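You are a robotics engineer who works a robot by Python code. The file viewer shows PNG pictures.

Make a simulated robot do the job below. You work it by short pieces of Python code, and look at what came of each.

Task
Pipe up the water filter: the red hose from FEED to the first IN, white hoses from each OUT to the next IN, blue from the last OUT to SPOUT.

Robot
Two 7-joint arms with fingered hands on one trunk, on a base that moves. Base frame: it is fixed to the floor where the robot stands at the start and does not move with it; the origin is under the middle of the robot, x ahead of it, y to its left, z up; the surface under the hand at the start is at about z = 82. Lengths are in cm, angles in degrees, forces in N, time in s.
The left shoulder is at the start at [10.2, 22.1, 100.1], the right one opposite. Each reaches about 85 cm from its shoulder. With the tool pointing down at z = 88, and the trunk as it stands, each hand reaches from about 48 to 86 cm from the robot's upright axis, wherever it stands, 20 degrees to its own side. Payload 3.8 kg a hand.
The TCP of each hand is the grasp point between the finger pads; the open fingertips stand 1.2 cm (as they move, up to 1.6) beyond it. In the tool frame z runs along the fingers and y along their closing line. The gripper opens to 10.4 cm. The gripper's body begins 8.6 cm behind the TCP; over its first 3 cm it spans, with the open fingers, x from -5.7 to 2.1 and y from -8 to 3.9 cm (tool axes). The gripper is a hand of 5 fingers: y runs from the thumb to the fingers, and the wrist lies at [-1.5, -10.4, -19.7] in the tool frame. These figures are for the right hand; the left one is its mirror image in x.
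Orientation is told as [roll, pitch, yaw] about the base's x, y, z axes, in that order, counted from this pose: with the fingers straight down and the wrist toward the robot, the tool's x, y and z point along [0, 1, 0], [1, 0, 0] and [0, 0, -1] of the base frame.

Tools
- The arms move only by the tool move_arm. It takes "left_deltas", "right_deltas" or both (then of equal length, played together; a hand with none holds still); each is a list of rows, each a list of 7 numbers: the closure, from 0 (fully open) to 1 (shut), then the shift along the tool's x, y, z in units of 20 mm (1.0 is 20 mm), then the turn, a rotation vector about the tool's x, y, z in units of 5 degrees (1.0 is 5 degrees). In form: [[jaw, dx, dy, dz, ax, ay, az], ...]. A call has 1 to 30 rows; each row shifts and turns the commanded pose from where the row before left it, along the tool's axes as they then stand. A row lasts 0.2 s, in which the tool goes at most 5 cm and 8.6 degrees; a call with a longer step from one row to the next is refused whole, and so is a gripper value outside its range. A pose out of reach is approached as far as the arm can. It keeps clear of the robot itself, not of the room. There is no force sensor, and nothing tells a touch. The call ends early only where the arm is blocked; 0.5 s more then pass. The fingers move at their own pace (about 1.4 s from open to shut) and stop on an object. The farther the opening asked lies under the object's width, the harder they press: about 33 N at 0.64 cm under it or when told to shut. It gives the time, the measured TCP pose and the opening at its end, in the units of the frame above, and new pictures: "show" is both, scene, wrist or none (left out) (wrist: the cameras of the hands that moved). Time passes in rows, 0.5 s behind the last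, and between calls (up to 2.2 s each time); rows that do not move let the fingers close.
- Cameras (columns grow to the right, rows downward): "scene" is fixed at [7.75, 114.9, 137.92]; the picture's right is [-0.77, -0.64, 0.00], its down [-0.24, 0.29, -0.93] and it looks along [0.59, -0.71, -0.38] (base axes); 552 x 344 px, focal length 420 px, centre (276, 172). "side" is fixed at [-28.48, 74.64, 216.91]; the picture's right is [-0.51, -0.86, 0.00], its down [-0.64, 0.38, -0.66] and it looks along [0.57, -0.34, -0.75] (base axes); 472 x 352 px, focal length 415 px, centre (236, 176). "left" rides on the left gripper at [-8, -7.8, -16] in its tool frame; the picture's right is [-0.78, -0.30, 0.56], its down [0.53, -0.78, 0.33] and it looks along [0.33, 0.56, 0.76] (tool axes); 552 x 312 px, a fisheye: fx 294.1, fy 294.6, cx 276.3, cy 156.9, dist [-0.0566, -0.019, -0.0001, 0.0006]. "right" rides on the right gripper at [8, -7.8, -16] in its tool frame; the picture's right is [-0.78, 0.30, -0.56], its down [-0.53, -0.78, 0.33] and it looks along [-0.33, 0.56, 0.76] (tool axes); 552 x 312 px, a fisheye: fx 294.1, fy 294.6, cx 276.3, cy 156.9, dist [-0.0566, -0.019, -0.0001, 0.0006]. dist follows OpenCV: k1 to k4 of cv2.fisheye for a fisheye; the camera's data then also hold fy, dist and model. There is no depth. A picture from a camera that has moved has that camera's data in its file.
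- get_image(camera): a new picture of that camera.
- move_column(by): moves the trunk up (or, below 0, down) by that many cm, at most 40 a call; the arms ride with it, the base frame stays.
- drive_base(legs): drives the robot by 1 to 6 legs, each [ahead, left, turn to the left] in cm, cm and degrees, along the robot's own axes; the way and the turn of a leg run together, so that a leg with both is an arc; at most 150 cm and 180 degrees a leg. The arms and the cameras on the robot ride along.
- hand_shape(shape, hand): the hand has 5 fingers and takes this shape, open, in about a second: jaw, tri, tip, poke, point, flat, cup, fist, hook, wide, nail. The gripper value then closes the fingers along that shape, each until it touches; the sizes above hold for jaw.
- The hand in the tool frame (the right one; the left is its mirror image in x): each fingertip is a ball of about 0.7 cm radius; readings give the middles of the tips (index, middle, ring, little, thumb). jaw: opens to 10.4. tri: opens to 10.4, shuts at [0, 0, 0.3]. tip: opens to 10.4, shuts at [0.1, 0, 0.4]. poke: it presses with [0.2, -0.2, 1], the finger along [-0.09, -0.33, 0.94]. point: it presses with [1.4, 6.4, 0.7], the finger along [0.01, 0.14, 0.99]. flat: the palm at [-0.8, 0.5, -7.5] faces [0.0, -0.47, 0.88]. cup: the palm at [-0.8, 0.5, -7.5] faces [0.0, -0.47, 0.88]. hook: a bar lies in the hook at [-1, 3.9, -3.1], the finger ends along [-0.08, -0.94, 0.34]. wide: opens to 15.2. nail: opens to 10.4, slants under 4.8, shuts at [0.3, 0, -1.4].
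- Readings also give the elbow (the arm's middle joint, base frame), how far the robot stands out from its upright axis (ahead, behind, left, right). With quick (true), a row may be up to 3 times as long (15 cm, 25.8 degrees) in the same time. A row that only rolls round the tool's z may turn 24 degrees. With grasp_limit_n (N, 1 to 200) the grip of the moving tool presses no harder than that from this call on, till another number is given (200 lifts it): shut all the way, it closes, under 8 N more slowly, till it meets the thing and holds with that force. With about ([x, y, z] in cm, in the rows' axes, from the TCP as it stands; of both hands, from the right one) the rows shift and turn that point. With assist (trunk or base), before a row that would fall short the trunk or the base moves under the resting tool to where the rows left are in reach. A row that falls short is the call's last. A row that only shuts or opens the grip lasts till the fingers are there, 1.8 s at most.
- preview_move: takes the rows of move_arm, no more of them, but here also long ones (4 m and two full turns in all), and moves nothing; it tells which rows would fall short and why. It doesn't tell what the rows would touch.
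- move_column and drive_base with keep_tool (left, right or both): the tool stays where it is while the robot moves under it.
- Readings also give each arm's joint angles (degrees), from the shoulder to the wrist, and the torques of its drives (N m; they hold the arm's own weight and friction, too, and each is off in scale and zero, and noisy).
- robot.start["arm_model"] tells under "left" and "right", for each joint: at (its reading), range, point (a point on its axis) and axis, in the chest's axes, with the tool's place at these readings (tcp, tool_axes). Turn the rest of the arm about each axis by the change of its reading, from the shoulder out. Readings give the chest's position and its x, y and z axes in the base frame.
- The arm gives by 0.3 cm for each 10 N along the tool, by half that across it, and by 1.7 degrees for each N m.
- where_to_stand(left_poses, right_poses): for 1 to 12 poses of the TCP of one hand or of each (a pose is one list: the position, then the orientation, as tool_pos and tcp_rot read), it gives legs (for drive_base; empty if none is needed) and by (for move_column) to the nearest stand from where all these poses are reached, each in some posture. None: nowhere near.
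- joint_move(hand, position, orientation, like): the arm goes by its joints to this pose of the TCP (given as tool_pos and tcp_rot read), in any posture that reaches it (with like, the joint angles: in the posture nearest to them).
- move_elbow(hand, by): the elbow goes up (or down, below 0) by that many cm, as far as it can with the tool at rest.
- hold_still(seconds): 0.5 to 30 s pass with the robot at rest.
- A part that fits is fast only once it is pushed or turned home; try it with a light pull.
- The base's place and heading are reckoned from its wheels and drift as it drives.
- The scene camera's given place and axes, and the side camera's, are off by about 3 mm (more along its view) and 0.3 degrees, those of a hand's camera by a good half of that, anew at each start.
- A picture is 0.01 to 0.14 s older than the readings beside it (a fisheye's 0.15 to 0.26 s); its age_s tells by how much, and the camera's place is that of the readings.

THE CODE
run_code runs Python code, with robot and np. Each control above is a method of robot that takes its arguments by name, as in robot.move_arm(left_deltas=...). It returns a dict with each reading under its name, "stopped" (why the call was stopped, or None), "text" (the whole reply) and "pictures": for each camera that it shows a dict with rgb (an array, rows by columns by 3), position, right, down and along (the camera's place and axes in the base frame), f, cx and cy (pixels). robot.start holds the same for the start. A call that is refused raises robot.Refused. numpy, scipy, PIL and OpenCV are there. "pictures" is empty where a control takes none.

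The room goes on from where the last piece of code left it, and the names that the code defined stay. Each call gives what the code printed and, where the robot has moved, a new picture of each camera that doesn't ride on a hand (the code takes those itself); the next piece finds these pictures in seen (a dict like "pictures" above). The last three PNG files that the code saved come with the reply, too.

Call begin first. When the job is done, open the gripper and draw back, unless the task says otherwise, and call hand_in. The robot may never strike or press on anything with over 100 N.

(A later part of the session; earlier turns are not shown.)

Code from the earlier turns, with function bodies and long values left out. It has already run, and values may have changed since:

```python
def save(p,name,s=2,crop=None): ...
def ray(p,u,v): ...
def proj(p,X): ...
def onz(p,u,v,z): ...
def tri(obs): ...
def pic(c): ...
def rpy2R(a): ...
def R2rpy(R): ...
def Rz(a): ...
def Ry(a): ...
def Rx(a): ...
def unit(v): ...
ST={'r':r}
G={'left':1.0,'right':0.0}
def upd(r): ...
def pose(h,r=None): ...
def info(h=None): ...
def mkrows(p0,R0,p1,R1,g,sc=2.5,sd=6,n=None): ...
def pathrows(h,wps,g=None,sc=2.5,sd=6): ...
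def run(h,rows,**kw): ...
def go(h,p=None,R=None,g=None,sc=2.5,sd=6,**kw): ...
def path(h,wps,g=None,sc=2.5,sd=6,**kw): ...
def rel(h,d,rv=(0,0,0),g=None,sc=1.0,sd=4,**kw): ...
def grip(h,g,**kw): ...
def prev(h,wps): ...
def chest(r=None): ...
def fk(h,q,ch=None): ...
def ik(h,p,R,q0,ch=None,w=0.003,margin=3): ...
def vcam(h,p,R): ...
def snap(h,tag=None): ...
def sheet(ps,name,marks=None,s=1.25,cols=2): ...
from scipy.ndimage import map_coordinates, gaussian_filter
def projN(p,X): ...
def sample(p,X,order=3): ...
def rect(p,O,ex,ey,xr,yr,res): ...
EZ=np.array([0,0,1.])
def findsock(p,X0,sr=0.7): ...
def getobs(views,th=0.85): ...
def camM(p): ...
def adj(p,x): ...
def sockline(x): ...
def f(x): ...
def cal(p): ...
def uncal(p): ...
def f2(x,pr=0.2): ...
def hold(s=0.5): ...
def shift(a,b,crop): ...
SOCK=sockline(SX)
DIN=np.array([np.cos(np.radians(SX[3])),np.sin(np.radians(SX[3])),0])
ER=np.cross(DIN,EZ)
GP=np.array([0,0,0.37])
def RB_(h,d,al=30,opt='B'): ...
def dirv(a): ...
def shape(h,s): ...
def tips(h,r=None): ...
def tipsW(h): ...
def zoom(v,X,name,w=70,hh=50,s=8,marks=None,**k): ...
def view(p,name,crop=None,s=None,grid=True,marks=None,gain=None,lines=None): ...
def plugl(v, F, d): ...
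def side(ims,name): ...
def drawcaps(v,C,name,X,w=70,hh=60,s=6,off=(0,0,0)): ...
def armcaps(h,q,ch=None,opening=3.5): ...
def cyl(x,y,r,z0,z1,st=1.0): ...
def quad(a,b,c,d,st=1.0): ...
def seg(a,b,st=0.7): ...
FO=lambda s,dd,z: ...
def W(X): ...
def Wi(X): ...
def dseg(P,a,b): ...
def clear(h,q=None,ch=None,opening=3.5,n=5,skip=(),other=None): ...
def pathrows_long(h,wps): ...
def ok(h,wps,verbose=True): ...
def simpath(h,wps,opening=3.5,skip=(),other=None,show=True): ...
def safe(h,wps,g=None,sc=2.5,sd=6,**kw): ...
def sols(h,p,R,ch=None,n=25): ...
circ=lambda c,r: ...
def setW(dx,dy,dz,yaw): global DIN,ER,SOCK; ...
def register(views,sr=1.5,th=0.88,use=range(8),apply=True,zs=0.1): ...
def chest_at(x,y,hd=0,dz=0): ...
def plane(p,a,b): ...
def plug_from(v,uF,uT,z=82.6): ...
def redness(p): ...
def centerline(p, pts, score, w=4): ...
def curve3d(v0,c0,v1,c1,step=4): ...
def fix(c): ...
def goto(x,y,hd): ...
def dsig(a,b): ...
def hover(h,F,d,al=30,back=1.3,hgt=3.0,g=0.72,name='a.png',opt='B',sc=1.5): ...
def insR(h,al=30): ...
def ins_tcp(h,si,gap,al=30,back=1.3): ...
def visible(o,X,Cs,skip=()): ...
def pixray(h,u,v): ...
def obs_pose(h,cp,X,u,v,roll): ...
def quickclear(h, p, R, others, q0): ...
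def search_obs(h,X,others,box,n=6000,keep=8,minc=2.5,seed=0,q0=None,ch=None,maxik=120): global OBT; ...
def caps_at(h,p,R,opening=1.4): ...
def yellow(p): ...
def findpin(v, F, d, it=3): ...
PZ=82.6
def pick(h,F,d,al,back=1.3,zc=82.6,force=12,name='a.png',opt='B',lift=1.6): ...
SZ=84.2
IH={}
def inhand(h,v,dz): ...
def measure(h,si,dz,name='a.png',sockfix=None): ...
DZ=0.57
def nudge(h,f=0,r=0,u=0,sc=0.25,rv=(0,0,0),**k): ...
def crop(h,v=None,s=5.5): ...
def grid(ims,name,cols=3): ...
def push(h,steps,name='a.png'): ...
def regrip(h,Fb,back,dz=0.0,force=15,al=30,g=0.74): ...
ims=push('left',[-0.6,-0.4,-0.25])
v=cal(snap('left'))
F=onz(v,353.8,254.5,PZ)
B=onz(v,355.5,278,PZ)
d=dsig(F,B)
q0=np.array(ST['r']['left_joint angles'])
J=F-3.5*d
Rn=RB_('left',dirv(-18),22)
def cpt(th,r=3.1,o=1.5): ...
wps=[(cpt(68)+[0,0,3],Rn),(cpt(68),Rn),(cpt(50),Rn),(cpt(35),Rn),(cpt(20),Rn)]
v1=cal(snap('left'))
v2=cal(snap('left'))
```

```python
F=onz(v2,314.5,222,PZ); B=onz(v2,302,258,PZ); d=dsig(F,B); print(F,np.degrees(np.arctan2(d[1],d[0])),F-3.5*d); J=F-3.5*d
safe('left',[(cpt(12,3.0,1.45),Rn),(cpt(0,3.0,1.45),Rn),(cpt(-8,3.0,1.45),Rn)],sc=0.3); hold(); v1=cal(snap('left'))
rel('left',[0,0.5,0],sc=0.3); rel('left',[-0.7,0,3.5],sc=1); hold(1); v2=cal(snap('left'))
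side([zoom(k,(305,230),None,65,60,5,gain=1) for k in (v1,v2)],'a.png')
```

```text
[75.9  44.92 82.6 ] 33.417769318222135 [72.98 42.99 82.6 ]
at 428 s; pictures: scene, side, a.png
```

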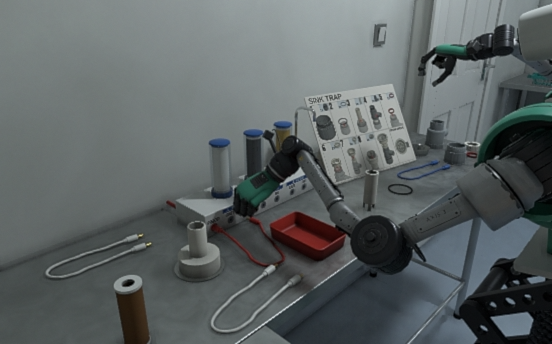

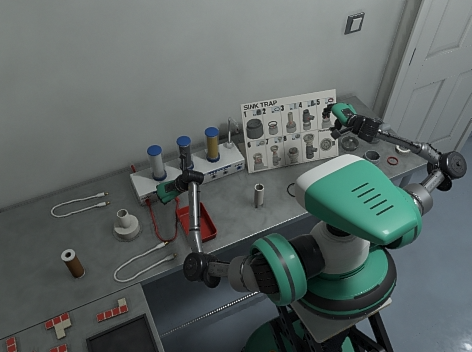

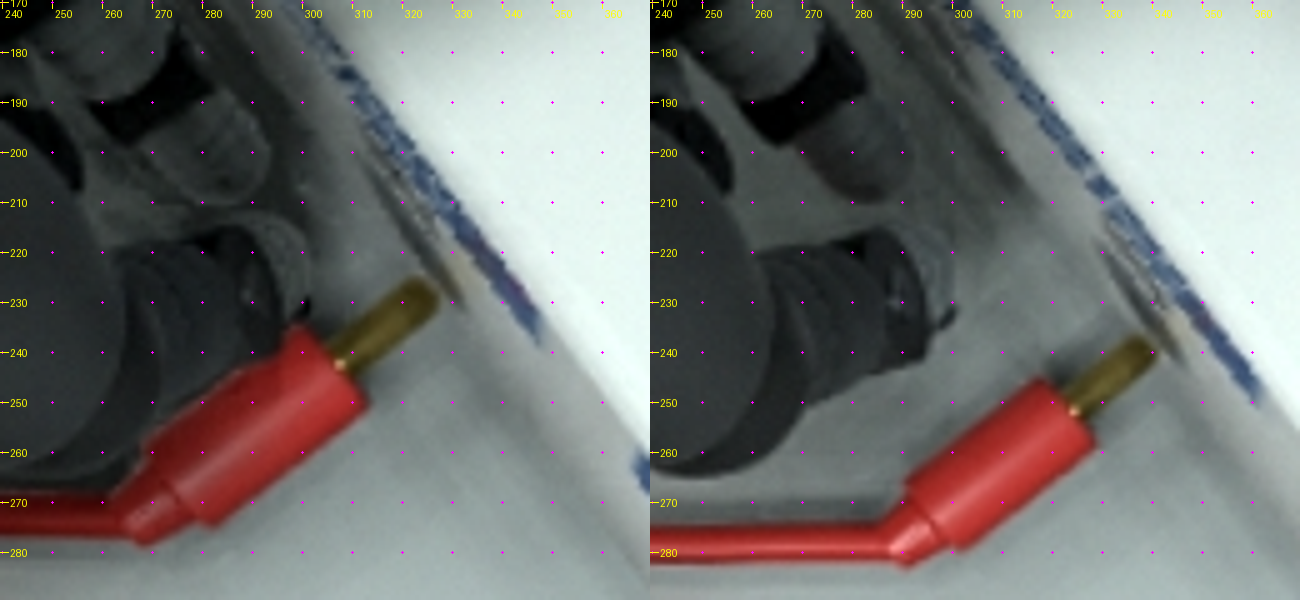

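```python
F=onz(v2,322.5,252.5,PZ); B=onz(v2,296,272.5,PZ); d=dsig(F,B); print(F,np.degrees(np.arctan2(d[1],d[0])))
v=hover('left',F,d,al=28,back=1.4,hgt=3)
```

```text
[75.98 42.02 82.6 ] -0.5887972903568139
[74.41 42.03 85.93] q [  52.   23.  -32.   83.   -6. -102.  116.] err 0.0 [(1.5, 'curl', 'tray'), (2.0, 'th2', 'box'), (2.4, 'idx2', 'box')]
[74.41 42.03 82.93] q [ 50.  23. -33.  80.  -7. -99. 119.] err 0.0 [(0.1, 'palm2', 'tray'), (0.3, 'curl', 'tray'), (1.1, 'curl2', 'tray')]
at 431 s; pictures: scene, side, a.png
```

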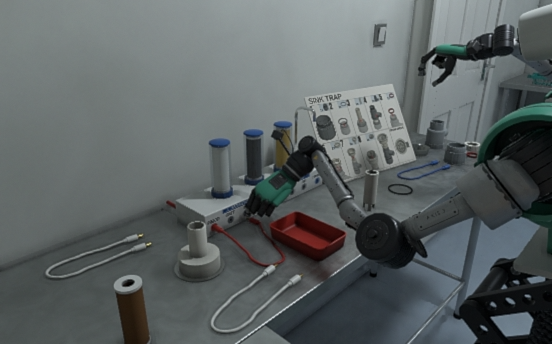

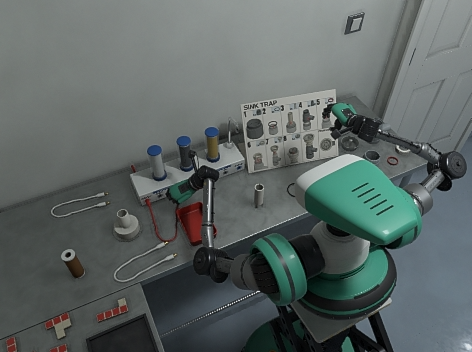

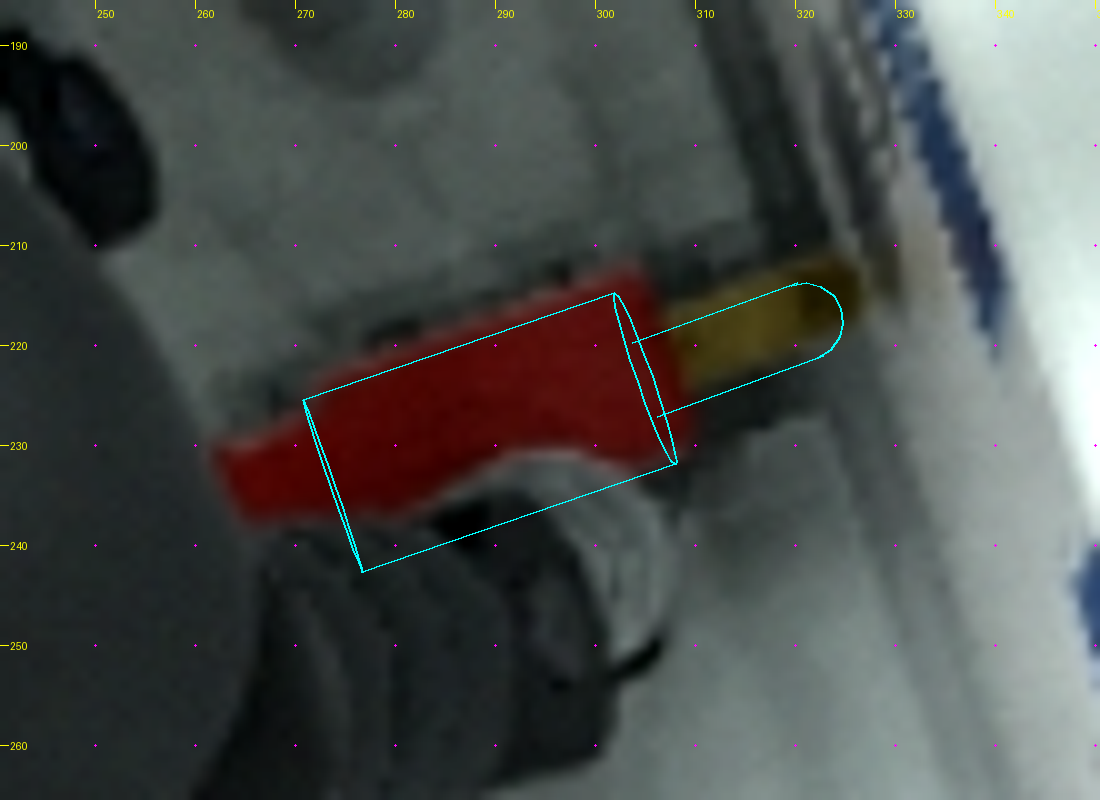

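```python
def pick(h,F,d,al,back=1.3,zc=82.55,force=12,name='a.png',opt='B',lift=(0,0,1.6)):
    R=RB_(h,d,al,opt); pc=F-back*d; pc[2]=zc; tgt=pc-R@GP
    go(h,tgt+[0,0,0.9],R,sc=1.0); hold()
    rel(h,tgt-pose(h)[0],sc=0.3); hold(); v1=cal(snap(h)); print('tgt',tgt,'at',pose(h)[0],'tips',tipsW(h)[[0,4]].ravel())
    if G[h]<0.76: grip(h,0.76)
    grip(h,1.0,grasp_limit_n=force); hold(); v2=cal(snap(h)); print('w',ST['r'][h+'_width'],tips(h)[[0,4]].ravel(),pose(h)[0])
    rel(h,lift,sc=0.4); hold(); v3=cal(snap(h)); print('w',ST['r'][h+'_width'],tips(h)[[0,4]].ravel(),pose(h)[0])
    c=(292,212) if h=='left' else (260,212)
    side([zoom(v1,c,None,45,35,5,lines=plugl(v1,F,d),gain=1),zoom(v2,c,None,45,35,5,lines=plugl(v2,F,d),gain=1),zoom(v3,c,None,45,35,5,gain=1)],name)
    IH.pop(h,None); return v1,v2,v3
def present(h,si,v,dz,gap=0.6,via=()):
    T,d,b,a=inhand(h,v,dz); tgt=np.r_[SOCK[si][:2],SZ]-DIN*(gap+0.3)
    yaw=-np.degrees(np.arctan2(np.cross(DIN,d)[2],DIN@d)); p,R=pose(h); R1=Rz(yaw)@R; print('yaw',round(yaw,1),IH[h])
    safe(h,[*via,(tgt-R1@IH[h][0],R1)],sc=0.8,sd=4); return measure(h,si,dz)
F=onz(v,306.6,220.7,PZ); d=dirv(0.5)
vv=pick('left',F,d,25,back=1.4,lift=(-1.0,0,1.6),name='b.png'); m=present('left',2,vv[2],DZ); print(clear('left',opening=1.4))
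```

```text
tgt [74.62 42.17 82.89] at [74.38 42.23 83.25] tips [74.45 44.3  82.94 74.52 40.05 82.98]
w 0.78 [-0.16  1.02  0.45 -0.18 -1.45  0.31] [74.56 42.19 83.29]
w 0.95 [-0.13  1.08  0.44 -0.1  -1.34  0.33] [73.56 42.35 84.69]
Traceback (most recent call last):
  File "code82", line 17, in <module>
    vv=pick('left',F,d,25,back=1.4,lift=(-1.0,0,1.6),name='b.png'); m=present('left',2,vv[2],DZ); print(clear('left',opening=1.4))
                                                                      ~~~~~~~^^^^^^^^^^^^^^^^^^^
  File "code82", line 13, in present
    T,d,b,a=inhand(h,v,dz); tgt=np.r_[SOCK[si][:2],SZ]-DIN*(gap+0.3)
            ~~~~~~^^^^^^^^
  File "code68", line 9, in inhand
    b,a=findpin(v,T0-1.3*d0,d0); T=onz(v,*b,zp); d=dsig(T,onz(v,*a,zp)); IH[h]=(R.T@(T-p),R.T@d)
    ^^^
TypeError: cannot unpack non-iterable NoneType object
at 438 s; pictures: scene, side, b.png
```

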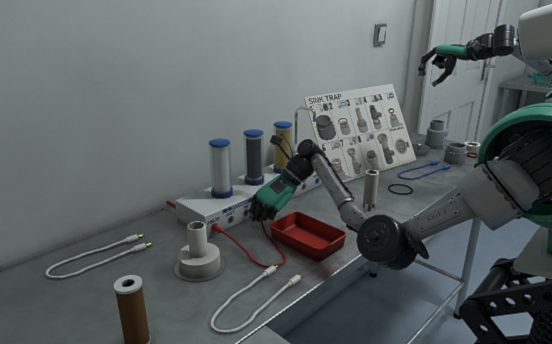

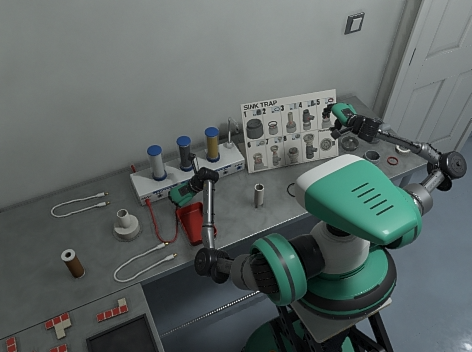

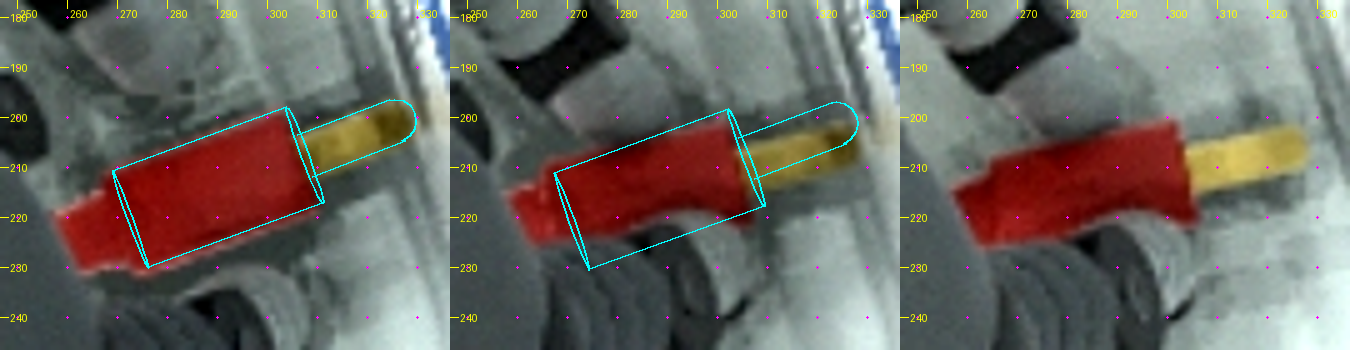

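```python
from scipy.ndimage import label
_fp=findpin
def findpin(v,F,d,it=3):
    Y=gaussian_filter(yellow(v),0.7); c=proj(v,F+0.8*unit(d)); yy,xx=np.mgrid[:Y.shape[0],:Y.shape[1]]; roi=np.hypot(xx-c[0],yy-c[1])<24
    th=np.median(Y[roi])+0.5*(np.percentile(Y[roi],97.5)-np.median(Y[roi])); lb,n=label((Y>th)&roi)
    k=1+np.argmax([(lb==i+1).sum() for i in range(n)]); P=np.c_[xx[lb==k],yy[lb==k]].astype(float); mu=P.mean(0)
    t=np.linalg.svd(P-mu,full_matrices=False)[2][0]; t0=unit(proj(v,F+d)-proj(v,F)); t=t*np.sign(t@t0)
    if t@t0<0.8: t=t0
    L=np.linalg.norm(proj(v,F+1.3*unit(d))-proj(v,F)); r=0.3/np.linalg.norm(F+d-v['position'])*v['f']
    b=mu+t*(((P-mu)@t).max()-r); a=b-L*t
    F1=onz(v,*a,F[2]); T1=onz(v,*b,F[2]+1.3*unit(d)[2]); 
    return _fp(v,F1,unit(T1-F1),it) or (b,a)
DZ=0.68
m=present('left',2,vv[2],DZ); print(clear('left',opening=1.4)); info('left')
```

```text
yaw 3.1 (array([-2.23, -0.51,  1.8 ]), array([-0.9 , -0.14,  0.42]))
tip gap 0.69 right -0.07 up -0.10 yaw -0.1 sockscore 0.83 [ 0.05 -0.11  0.  ] w 0.65 pin px [323.66 204.93] [304.81 209.44]
[(0.5, 'curl', 'tray'), (2.2, 'palm2', 'tray'), (2.6, 'curl2', 'tray'), (2.6, 'th2', 'box'), (3.1, 'idx2', 'box')]
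left pos [73.74, 42.41, 84.78] rot [-25.1, 0.0, 93.5] w 0.65 q [52.8, 20.9, -30.9, 78.9, -8.4, -105.1, 116.9] elb [35.72, 45.17, 93.87]
base [7.31, 15.82, -3.7] chest [9.14, 15.8, 113.06] t 439.5
at 440 s; pictures: scene, side, a.png
```

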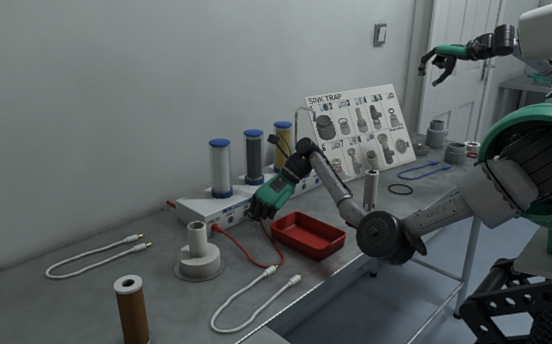

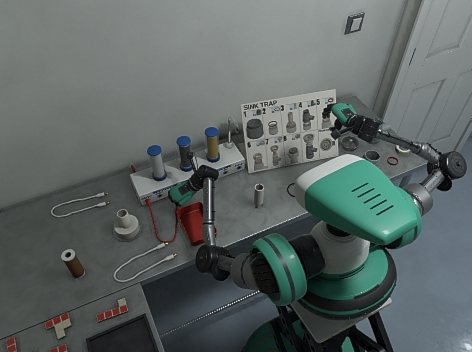

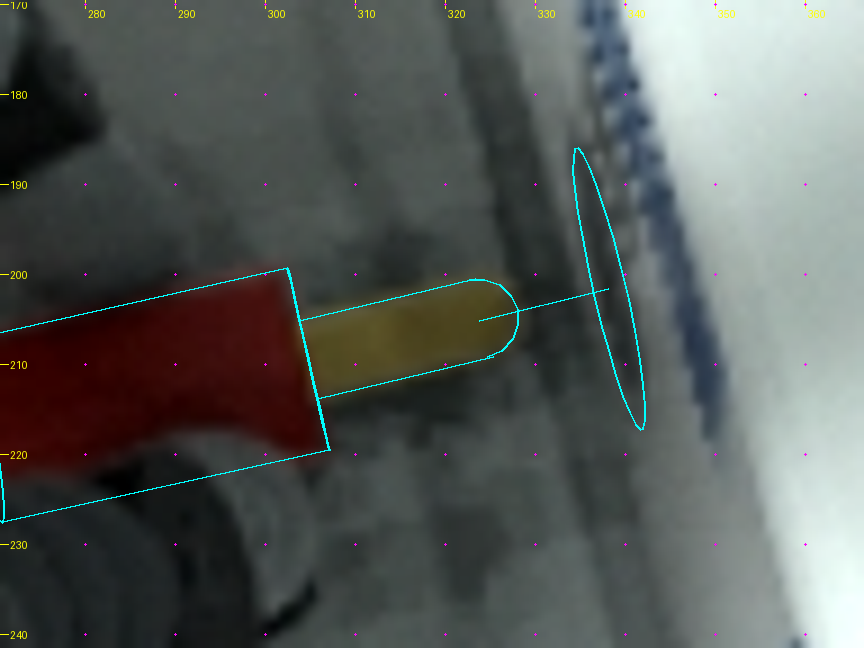

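```python
def enh(v,X,name=None,w=30,hh=25,s=12,**k):
    c=dict(v); a=v['rgb'].astype(np.float32); u=proj(v,X).astype(int); roi=a[max(0,u[1]-hh):u[1]+hh,max(0,u[0]-w):u[0]+w]
    lo,hi=np.percentile(roi,1),np.percentile(roi,80); c['rgb']=np.clip((a-lo)/(hi-lo)*230,0,255).astype(np.uint8); return zoom(c,X,name,w,hh,s,**k)
enh(m['v'],m['S']-DIN*0.6,'b.png',marks=[m['S']])
print(round(pose('left')[0]@DIN,2),ST['r']['left_joint torques']); push('left',[(0.5,0.05,0.08),0.3,0.3]);
```

```text
70.1 [14.74, 2.34, 4.23, 5.69, -0.76, 0.16, 0.02]
(0.5, 0.05, 0.08) along 70.67 right -48.17 z 84.85 w 0.65 [-0.08  1.27  0.45 -0.1  -1.4   0.41] [14.91, 2.23, 4.14, 5.77, -0.76, 0.17, 0.03]
0.3 along 71.04 right -48.22 z 84.78 w 0.61 [-0.01  1.04  0.47 -0.1  -1.4   0.41] [15.76, 1.31, 4.13, 5.67, -0.78, 0.2, 0.05]
0.3 along 71.35 right -48.3 z 84.78 w 0.61 [-0.01  1.04  0.47 -0.03 -1.44  0.43] [15.25, 1.63, 4.02, 5.76, -0.71, 0.28, 0.02]
at 443 s; pictures: scene, side, b.png, a.png
```

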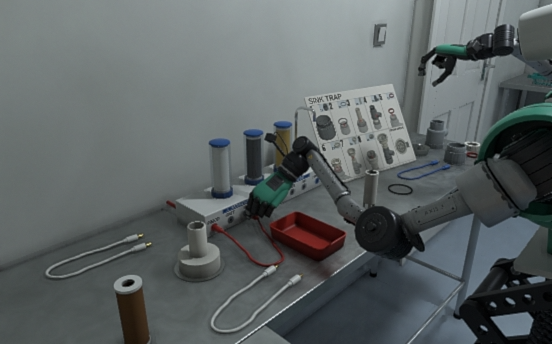

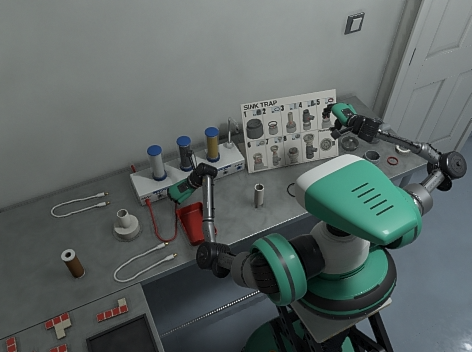

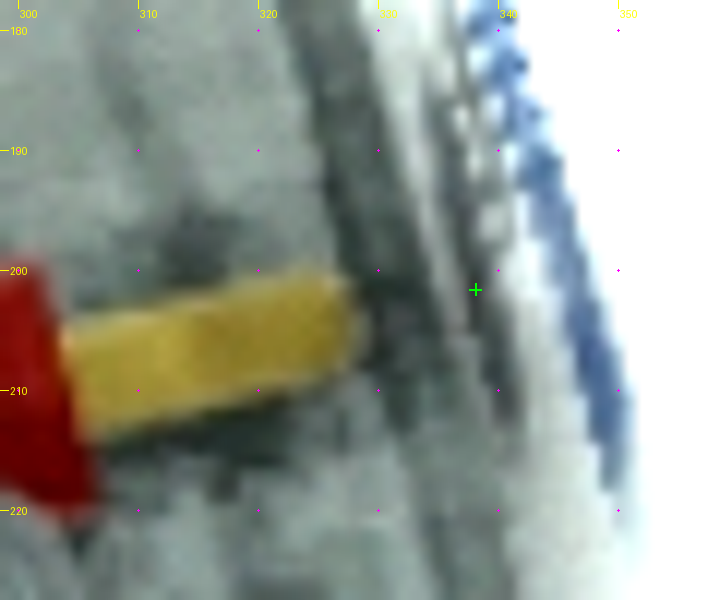

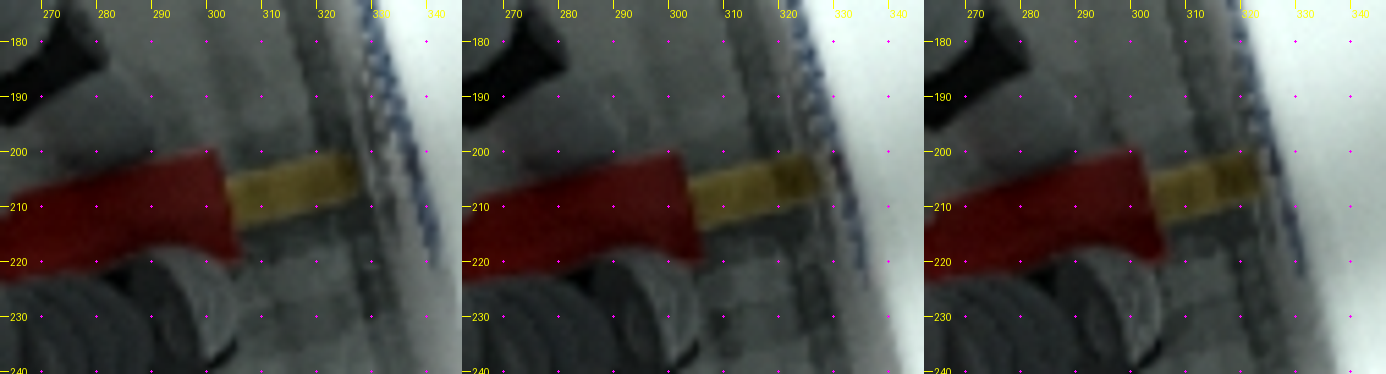

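```python
push('left',[0.3,0.3,0.3]);
```

```text
0.3 along 71.39 right -48.27 z 84.78 w 0.73 [-0.08  1.1   0.41 -0.04 -1.36  0.3 ] [16.0, 1.36, 4.08, 6.07, -0.78, 0.67, 0.08]
0.3 along 71.63 right -48.2 z 84.9 w 0.68 [-0.08  1.1   0.41 -0.04 -1.36  0.3 ] [16.63, 0.92, 4.02, 6.13, -0.75, 1.15, 0.13]
0.3 along 71.98 right -48.21 z 84.87 w 0.68 [-0.08  1.1   0.41 -0.04 -1.36  0.3 ] [16.48, 1.18, 3.97, 6.22, -0.75, 1.07, 0.15]
at 447 s; pictures: scene, side, a.png
```

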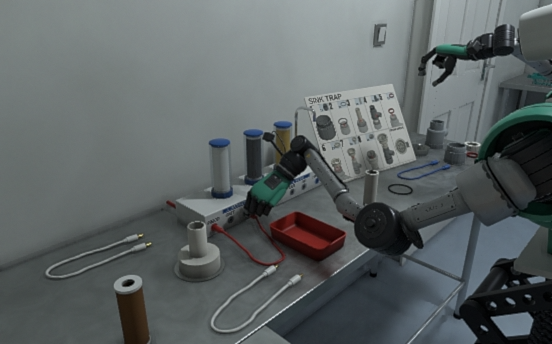

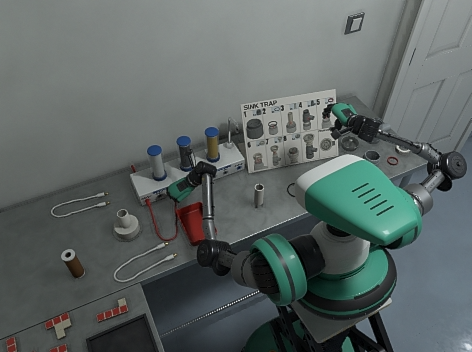

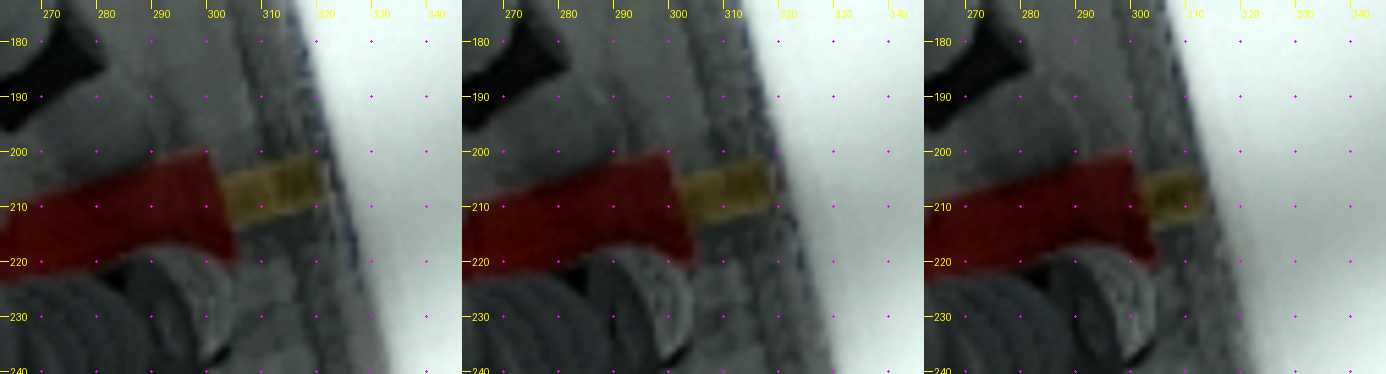

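```python
ims=push('left',[0.35]); nudge('left',-0.3); grip('left',0.76); hold(); ims.append(crop('left'))
Sx=m['S']; Rr=RB_('left',DIN,22); tgt=Sx-DIN*(0.6+3.1)-0.05*EZ-Rr@GP
simpath('left',[(tgt,Rr)],opening=2.4); go('left',tgt,Rr,sc=0.5,sd=2); hold(); v=cal(snap('left')); print(pose('left')[0]-tgt)
ims.append(zoom(v,(305,207),None,42,34,5.5,gain=1,lines=plugl(v,Sx-0.6*DIN,DIN))); grid(ims,'a.png')
```

```text
0.35 along 72.3 right -48.21 z 84.92 w 0.68 [-0.08  1.1   0.41  0.   -1.31  0.28] [17.22, 0.59, 4.11, 6.19, -0.81, 1.63, 0.21]
[73.83 42.36 84.49] q [  53.   24.  -32.   81.   -3. -103.  110.] err 0.0 [(0.7, 'curl', 'tray'), (2.3, 'palm2', 'tray'), (2.6, 'curl2', 'tray')]
[-0.09  0.06  0.03]
at 453 s; pictures: scene, side, a.png
```

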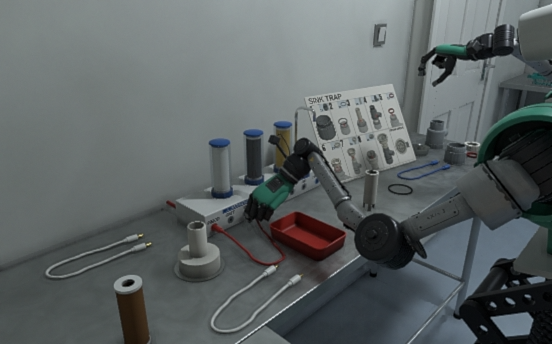

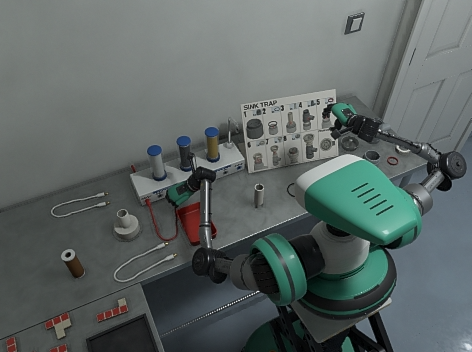

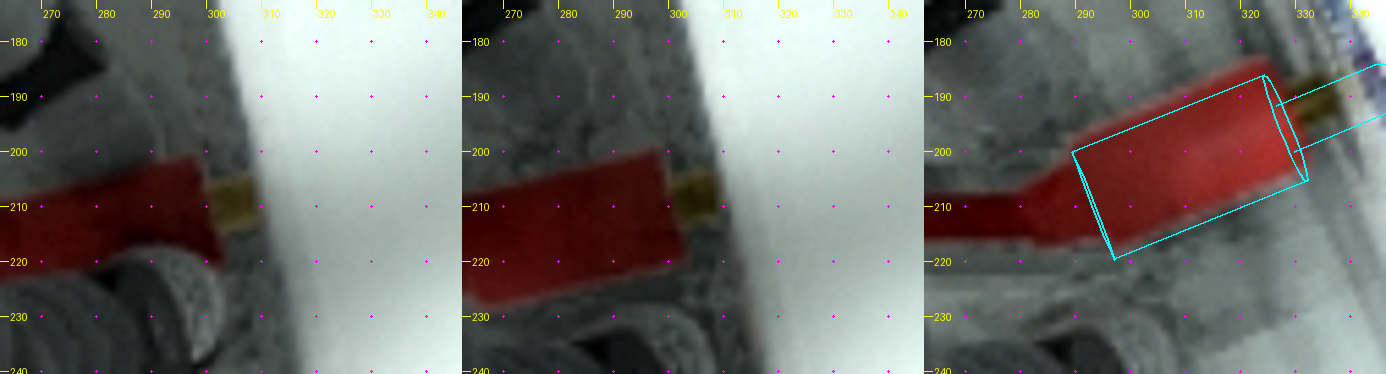

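```python
def home(h,force=18,maxn=9,dT=3.9,name='a.png'):
    grip(h,1.0,grasp_limit_n=force); hold(); r=ST['r']; t0=r[h+'_joint torques'][5]; ims=[crop(h)]; a0=pose(h)[0]@DIN; tot=0
    print('w',r[h+'_width'],tips(h)[[0,4]].ravel(),pose(h)[0],t0)
    for i in range(maxn):
        nudge(h,0.25,sc=0.25); tot+=0.25; hold(0.5); r=ST['r']; t=r[h+'_joint torques'][5]-t0; p=pose(h)[0]
        print(f'cmd {tot:.2f} moved {p@DIN-a0:.2f} z {p[2]:.2f} right {p@ER:.2f} dT6 {t:.2f} w',r[h+'_width'],tips(h)[[0,4]].ravel()); ims.append(crop(h))
        if abs(t)>dT: break
    k=[ims[0]]+ims[1:][-5:]; grid(k,name); return a0,t0
nudge('left',0.05,-0.1,0); a0,t0=home('left')
```

```text
w 0.49 [-0.11  1.14  0.37  0.17 -0.88  0.34] [73.88 42.54 84.67] 0.22
cmd 0.25 moved -0.00 z 84.60 right -48.36 dT6 1.01 w 0.44 [-0.11  1.14  0.37  0.05 -0.84  0.31]
cmd 0.50 moved 0.03 z 84.67 right -48.37 dT6 1.93 w 0.41 [-0.11  1.14  0.37  0.18 -0.81  0.32]
cmd 0.75 moved 0.20 z 84.61 right -48.30 dT6 2.80 w 0.42 [-0.11  1.14  0.37  0.18 -0.81  0.32]
cmd 1.00 moved 0.25 z 84.52 right -48.35 dT6 3.71 w 0.42 [-0.11  1.14  0.37  0.29 -0.73  0.17]
cmd 1.25 moved 0.28 z 84.59 right -48.44 dT6 4.82 w 0.43 [-0.11  1.14  0.37  0.29 -0.73  0.17]
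at 461 s; pictures: scene, side, a.png
```

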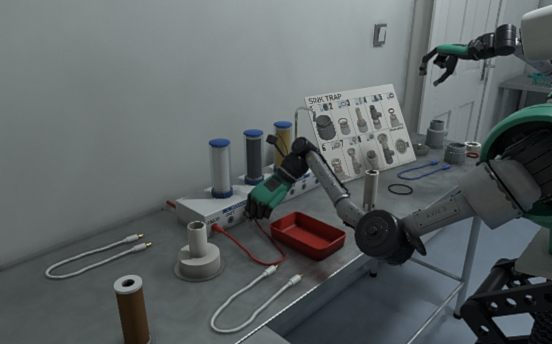

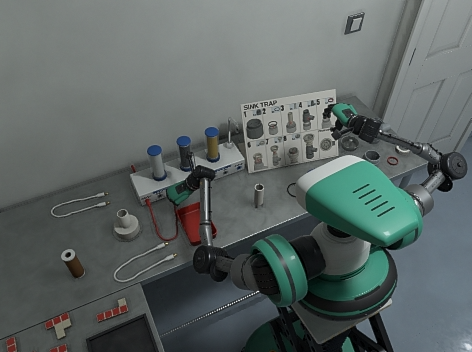

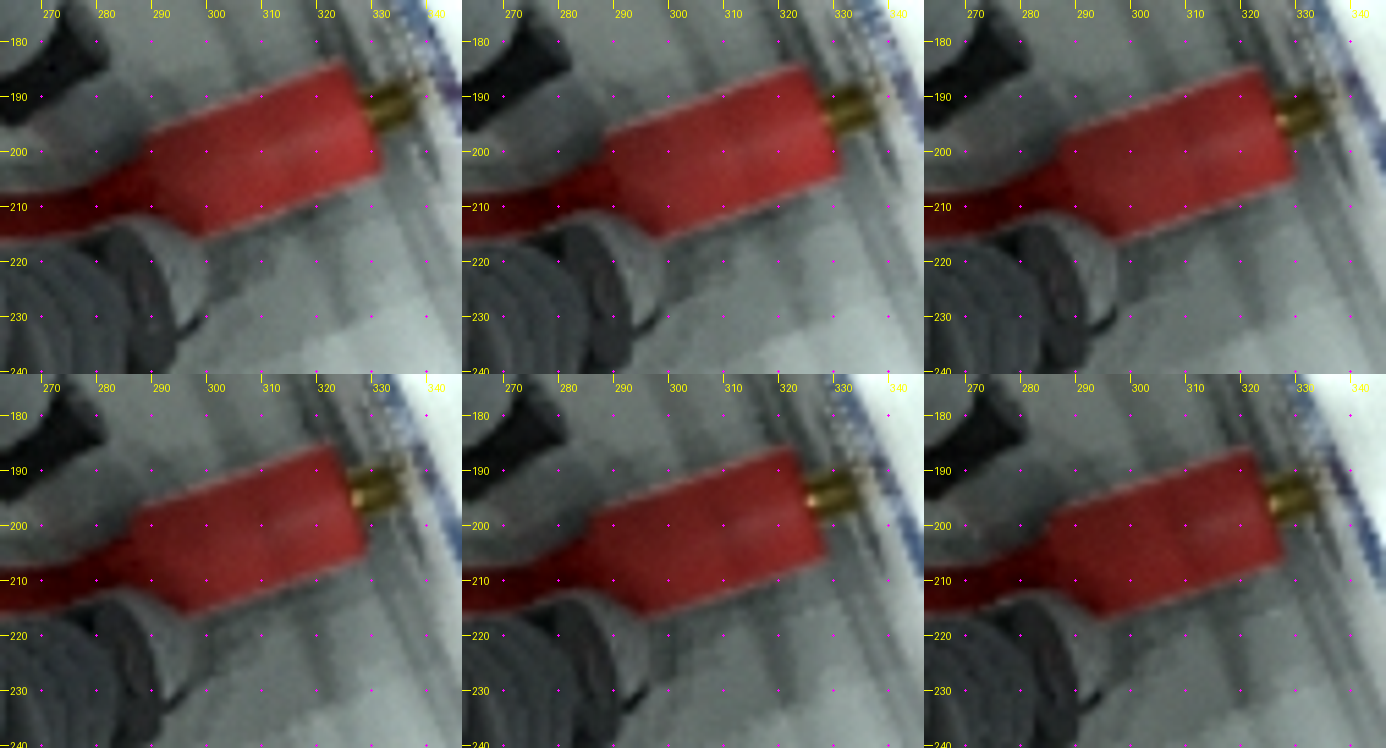

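```python
def wrench(h,tau0,r=None,full=False):
    r=r or ST['r']; q=r[h+'_joint angles']; P,R,pts,ax=fk(h,q,chest(r)); X=P+R@GP
    Jv=np.cross(ax,(X-pts)/100); dt=np.array(r[h+'_joint torques'])-tau0
    w=1/np.array([0.6,0.5,0.3,0.35,0.08,0.08,0.05])
    if full:
        A=np.c_[Jv,ax]*w[:,None]; A=np.r_[A,np.c_[np.zeros((3,3)),np.eye(3)/0.15]]; x=np.linalg.lstsq(A,np.r_[dt*w,0,0,0],rcond=None)[0]
    else: x=np.linalg.lstsq(Jv*w[:,None],dt*w,rcond=None)[0]
    return np.array([x[:3]@DIN,x[:3]@ER,x[2]])
tau0=np.array([14.8,2.3,4.2,5.7,-0.76,0.17,0.02]); print(ST['r']['left_joint torques']); print(wrench('left',tau0),wrench('left',tau0,full=True))
for f in (-0.4,-0.4,-0.4):
    nudge('left',f); hold(); print(f,ST['r']['left_joint torques'],wrench('left',tau0),wrench('left',tau0,full=True),pose('left')[0])
crop('left',s=10).save('a.png')
```

```text
[21.3, 0.38, 5.45, 7.23, -1.51, 5.04, 0.63]
[23.64  0.19 -0.63] [23.9  -0.16 -0.41]
-0.4 [18.77, 0.24, 4.83, 6.63, -1.0, 3.23, 0.35] [14.57  1.16 -0.72] [14.86  0.88 -0.52] [74.11 42.57 84.59]
-0.4 [16.6, 1.2, 4.57, 6.0, -0.82, 1.6, 0.12] [ 6.79  0.66 -0.59] [ 7.03  0.38 -0.39] [73.97 42.53 84.63]
-0.4 [12.86, 2.7, 4.23, 4.64, -0.46, -0.58, -0.16] [-2.97 -0.55 -2.07] [-2.82 -0.9  -1.85] [73.82 42.51 84.47]
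at 465 s; pictures: scene, side, a.png
```

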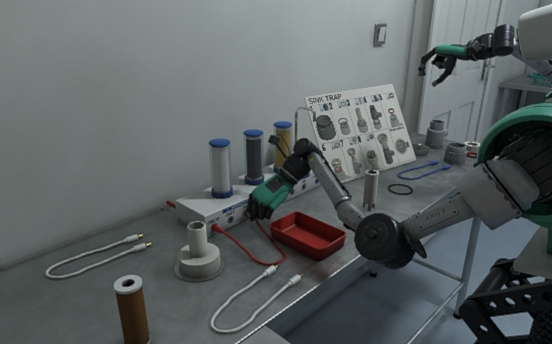

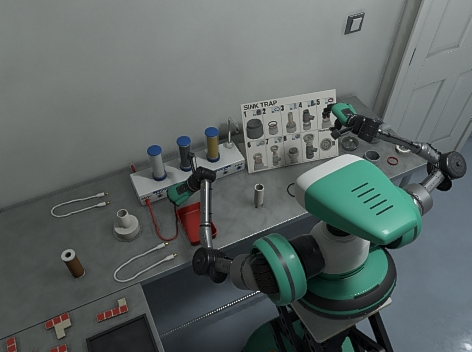

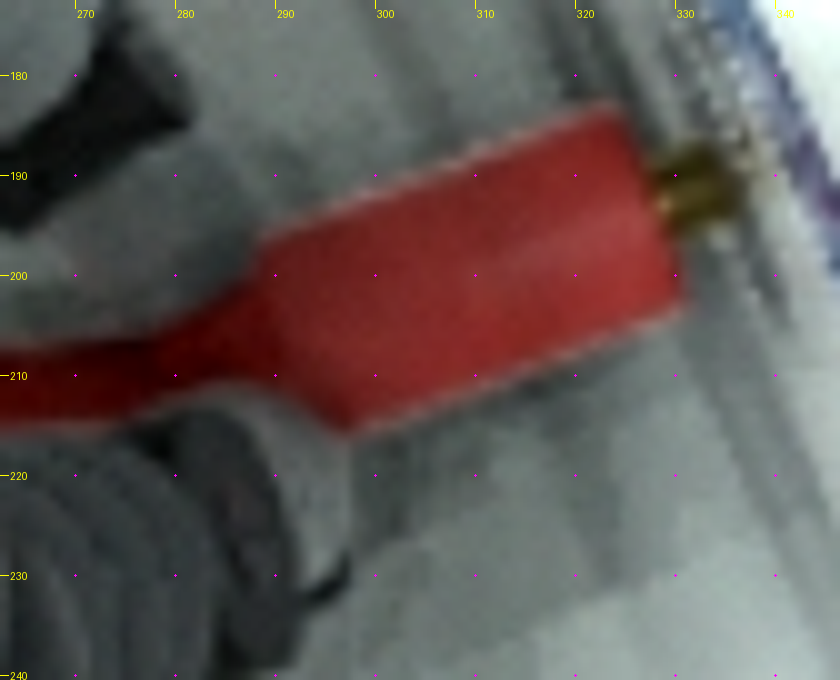

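```python
def home(h,tau0,steps,fmax=25,name='a.png',kyaw=3.6):
    sg=-1 if h=='left' else 1; ims=[crop(h)]; a0=pose(h)[0]@DIN; tot=np.zeros(4)
    for st in steps:
        st=np.r_[st,0,0,0][:4]; yaw=sg*kyaw*st[0]+st[3]
        nudge(h,*st[:3],sc=0.25,rv=(0,0,yaw)); tot+=st; hold(0.5); r=ST['r']; p=pose(h)[0]; Fw=wrench(h,tau0)
        print(f'cmd {tot} moved {p@DIN-a0:.2f} z {p[2]:.2f} right {p@ER:.2f} F',Fw.round(1),'yaw',r[h+'_tcp_rot'],'w',r[h+'_width'],tips(h)[[0,4]].ravel()); ims.append(crop(h))
        if Fw[0]>fmax: break
    grid([ims[0]]+ims[1:][-5:],name); return tot
tot=home('left',tau0,[0.25]*5,fmax=21)
```

```text
cmd [0.25 0.   0.   0.  ] moved 0.04 z 84.49 right -48.33 F [ 1.6 -1.2 -1.4] yaw [-22.1, 0.0, 84.7] w 0.44 [-0.11  1.14  0.37  0.16 -0.74  0.3 ]
cmd [0.5 0.  0.  0. ] moved 0.28 z 84.56 right -48.35 F [ 5.8 -1.3 -1.1] yaw [-22.0, -0.1, 83.9] w 0.44 [-0.11  1.14  0.37  0.16 -0.74  0.3 ]
cmd [0.75 0.   0.   0.  ] moved 0.32 z 84.57 right -48.39 F [11.7 -0.5 -1. ] yaw [-21.7, 0.3, 83.1] w 0.44 [-0.11  1.14  0.37  0.16 -0.74  0.3 ]
cmd [1. 0. 0. 0.] moved 0.25 z 84.59 right -48.42 F [18.2 -0.6 -1.2] yaw [-21.7, 0.0, 82.4] w 0.44 [-0.11  1.14  0.37  0.16 -0.74  0.3 ]
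cmd [1.25 0.   0.   0.  ] moved 0.29 z 84.59 right -48.45 F [23.8  0.3 -1.3] yaw [-21.6, 0.1, 81.9] w 0.44 [-0.11  1.14  0.37  0.23 -0.82  0.25]
at 470 s; pictures: scene, side, a.png
```

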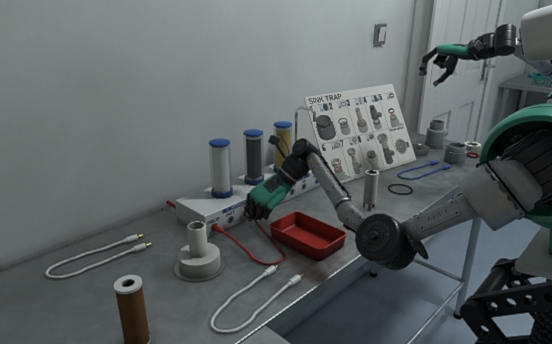

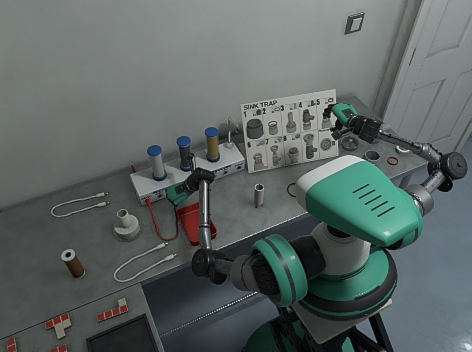

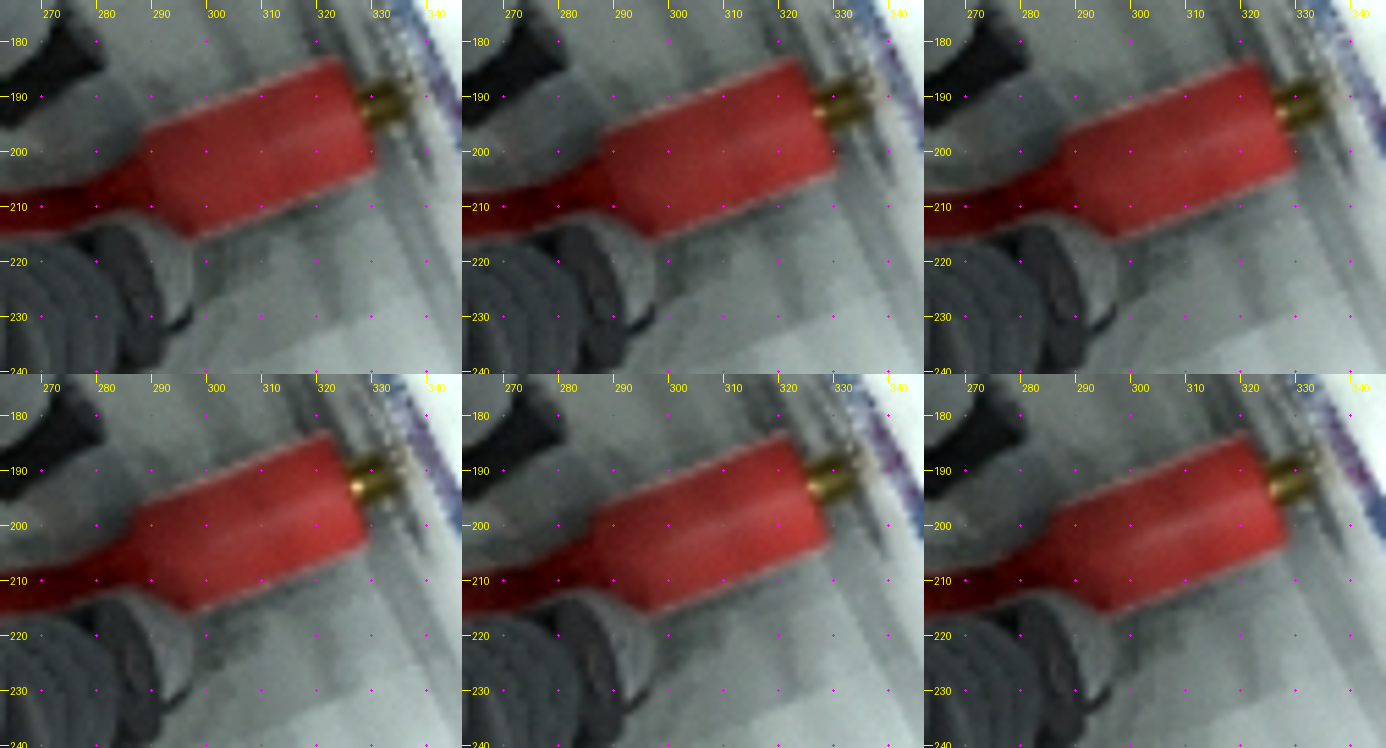

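```python
def wiggle(h,tau0,steps,name='a.png',drop=4):
    ims=[crop(h)]; a0=pose(h)[0]@DIN; F0=wrench(h,tau0)[0]
    for st in steps:
        nudge(h,*st,sc=0.15); hold(0.5); r=ST['r']; p=pose(h)[0]; Fw=wrench(h,tau0)
        print(st,f'moved {p@DIN-a0:.2f} z {p[2]:.2f} right {p@ER:.2f} F',Fw.round(1),'w',r[h+'_width'],tips(h)[[0,4]].ravel()); ims.append(crop(h))
        if p@DIN-a0>0.25 and Fw[0]<F0-drop: break
    grid([ims[0]]+ims[1:][-5:],name)
wiggle('left',tau0,[(0,0,0.12),(0,0,0.12),(0,0,-0.24),(0,0,-0.15),(0,-0.15,0.15),(0,0.3,0),(0,-0.15,0)])
```

```text
(0, 0, 0.12) moved 0.00 z 84.59 right -48.45 F [23.6  0.8 -0.7] w 0.44 [-0.11  1.14  0.37  0.23 -0.82  0.25]
(0, 0, 0.12) moved 0.00 z 84.73 right -48.43 F [22.7  0.5  0.5] w 0.44 [-0.11  1.14  0.37  0.23 -0.79  0.19]
(0, 0, -0.24) moved -0.04 z 84.64 right -48.49 F [22.2  1.  -2. ] w 0.44 [-0.11  1.14  0.37  0.21 -0.65  0.16]
(0, 0, -0.15) moved -0.04 z 84.60 right -48.51 F [22.6 -0.6 -3.5] w 0.44 [-0.11  1.14  0.37  0.19 -0.9   0.29]
(0, -0.15, 0.15) moved -0.04 z 84.63 right -48.52 F [22.4 -1.1 -1.4] w 0.43 [-0.11  1.14  0.37  0.19 -0.9   0.29]
(0, 0.3, 0) moved -0.03 z 84.65 right -48.44 F [22.3  2.5 -0.9] w 0.44 [-0.11  1.14  0.37  0.15 -0.73  0.15]
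(0, -0.15, 0) moved -0.02 z 84.65 right -48.46 F [21.7  1.  -0.8] w 0.44 [-0.11  1.14  0.37  0.15 -0.73  0.15]
at 478 s; pictures: scene, side, a.png
```

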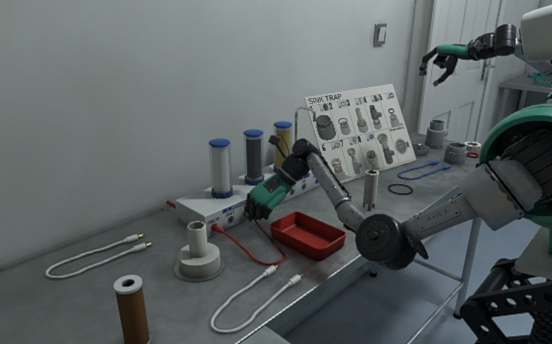

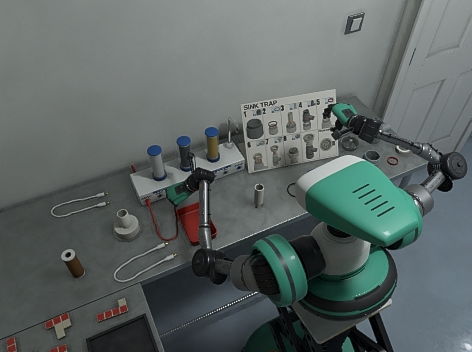

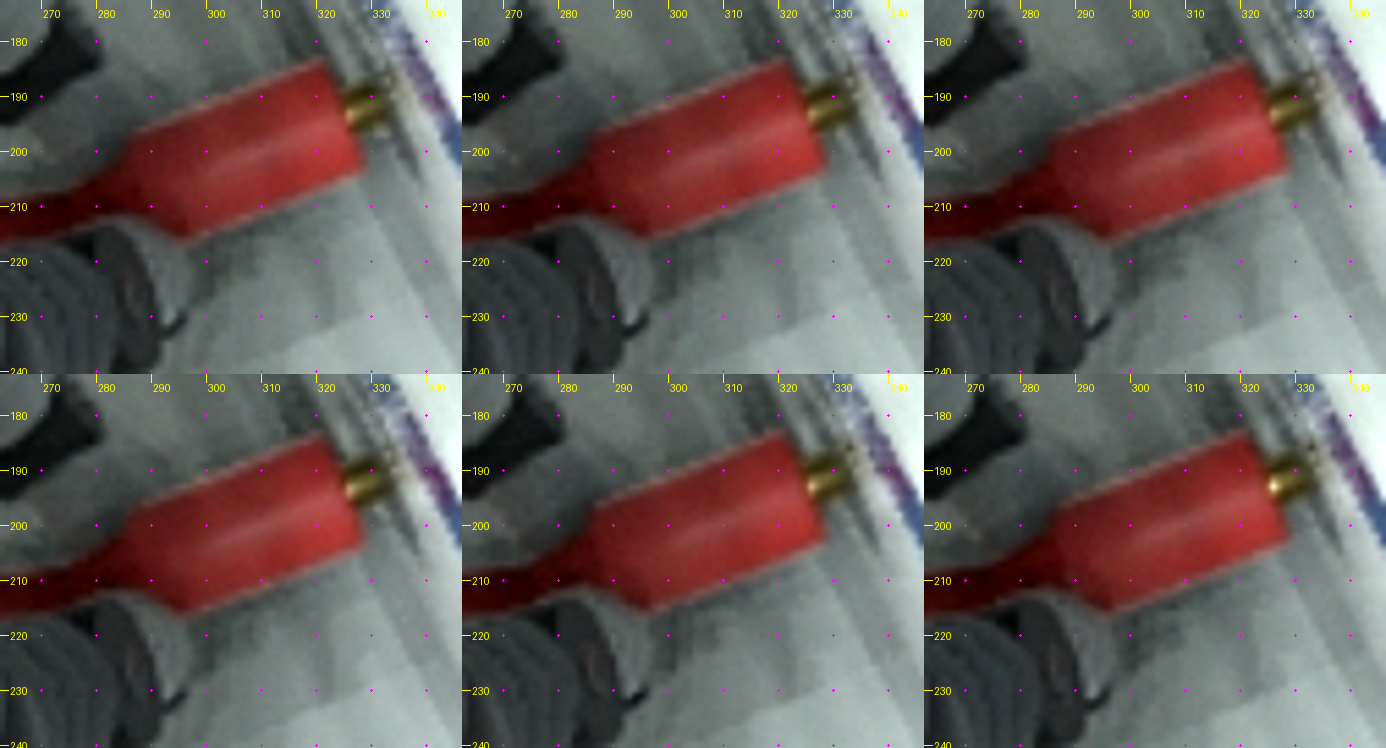

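```python
wiggle('left',tau0,[(0,-0.25,0),(0,-0.15,0),(0,-0.15,0),(0,-0.15,0)])
```

```text
(0, -0.25, 0) moved 0.02 z 84.66 right -48.52 F [22.7 -2.6 -0.9] w 0.44 [-0.11  1.14  0.37  0.16 -0.85  0.35]
(0, -0.15, 0) moved 0.10 z 84.67 right -48.46 F [21.9 -5.2 -1. ] w 0.49 [-0.08  1.01  0.37  0.16 -0.85  0.35]
(0, -0.15, 0) moved 0.01 z 84.57 right -48.61 F [21.4 -6.7 -0.7] w 0.5 [-0.08  1.01  0.37  0.3  -0.97  0.34]
(0, -0.15, 0) moved 0.04 z 84.55 right -48.55 F [22.5 -8.1 -1.4] w 0.51 [-0.11  0.87  0.29  0.3  -1.06  0.26]
at 482 s; pictures: scene, side, a.png
```

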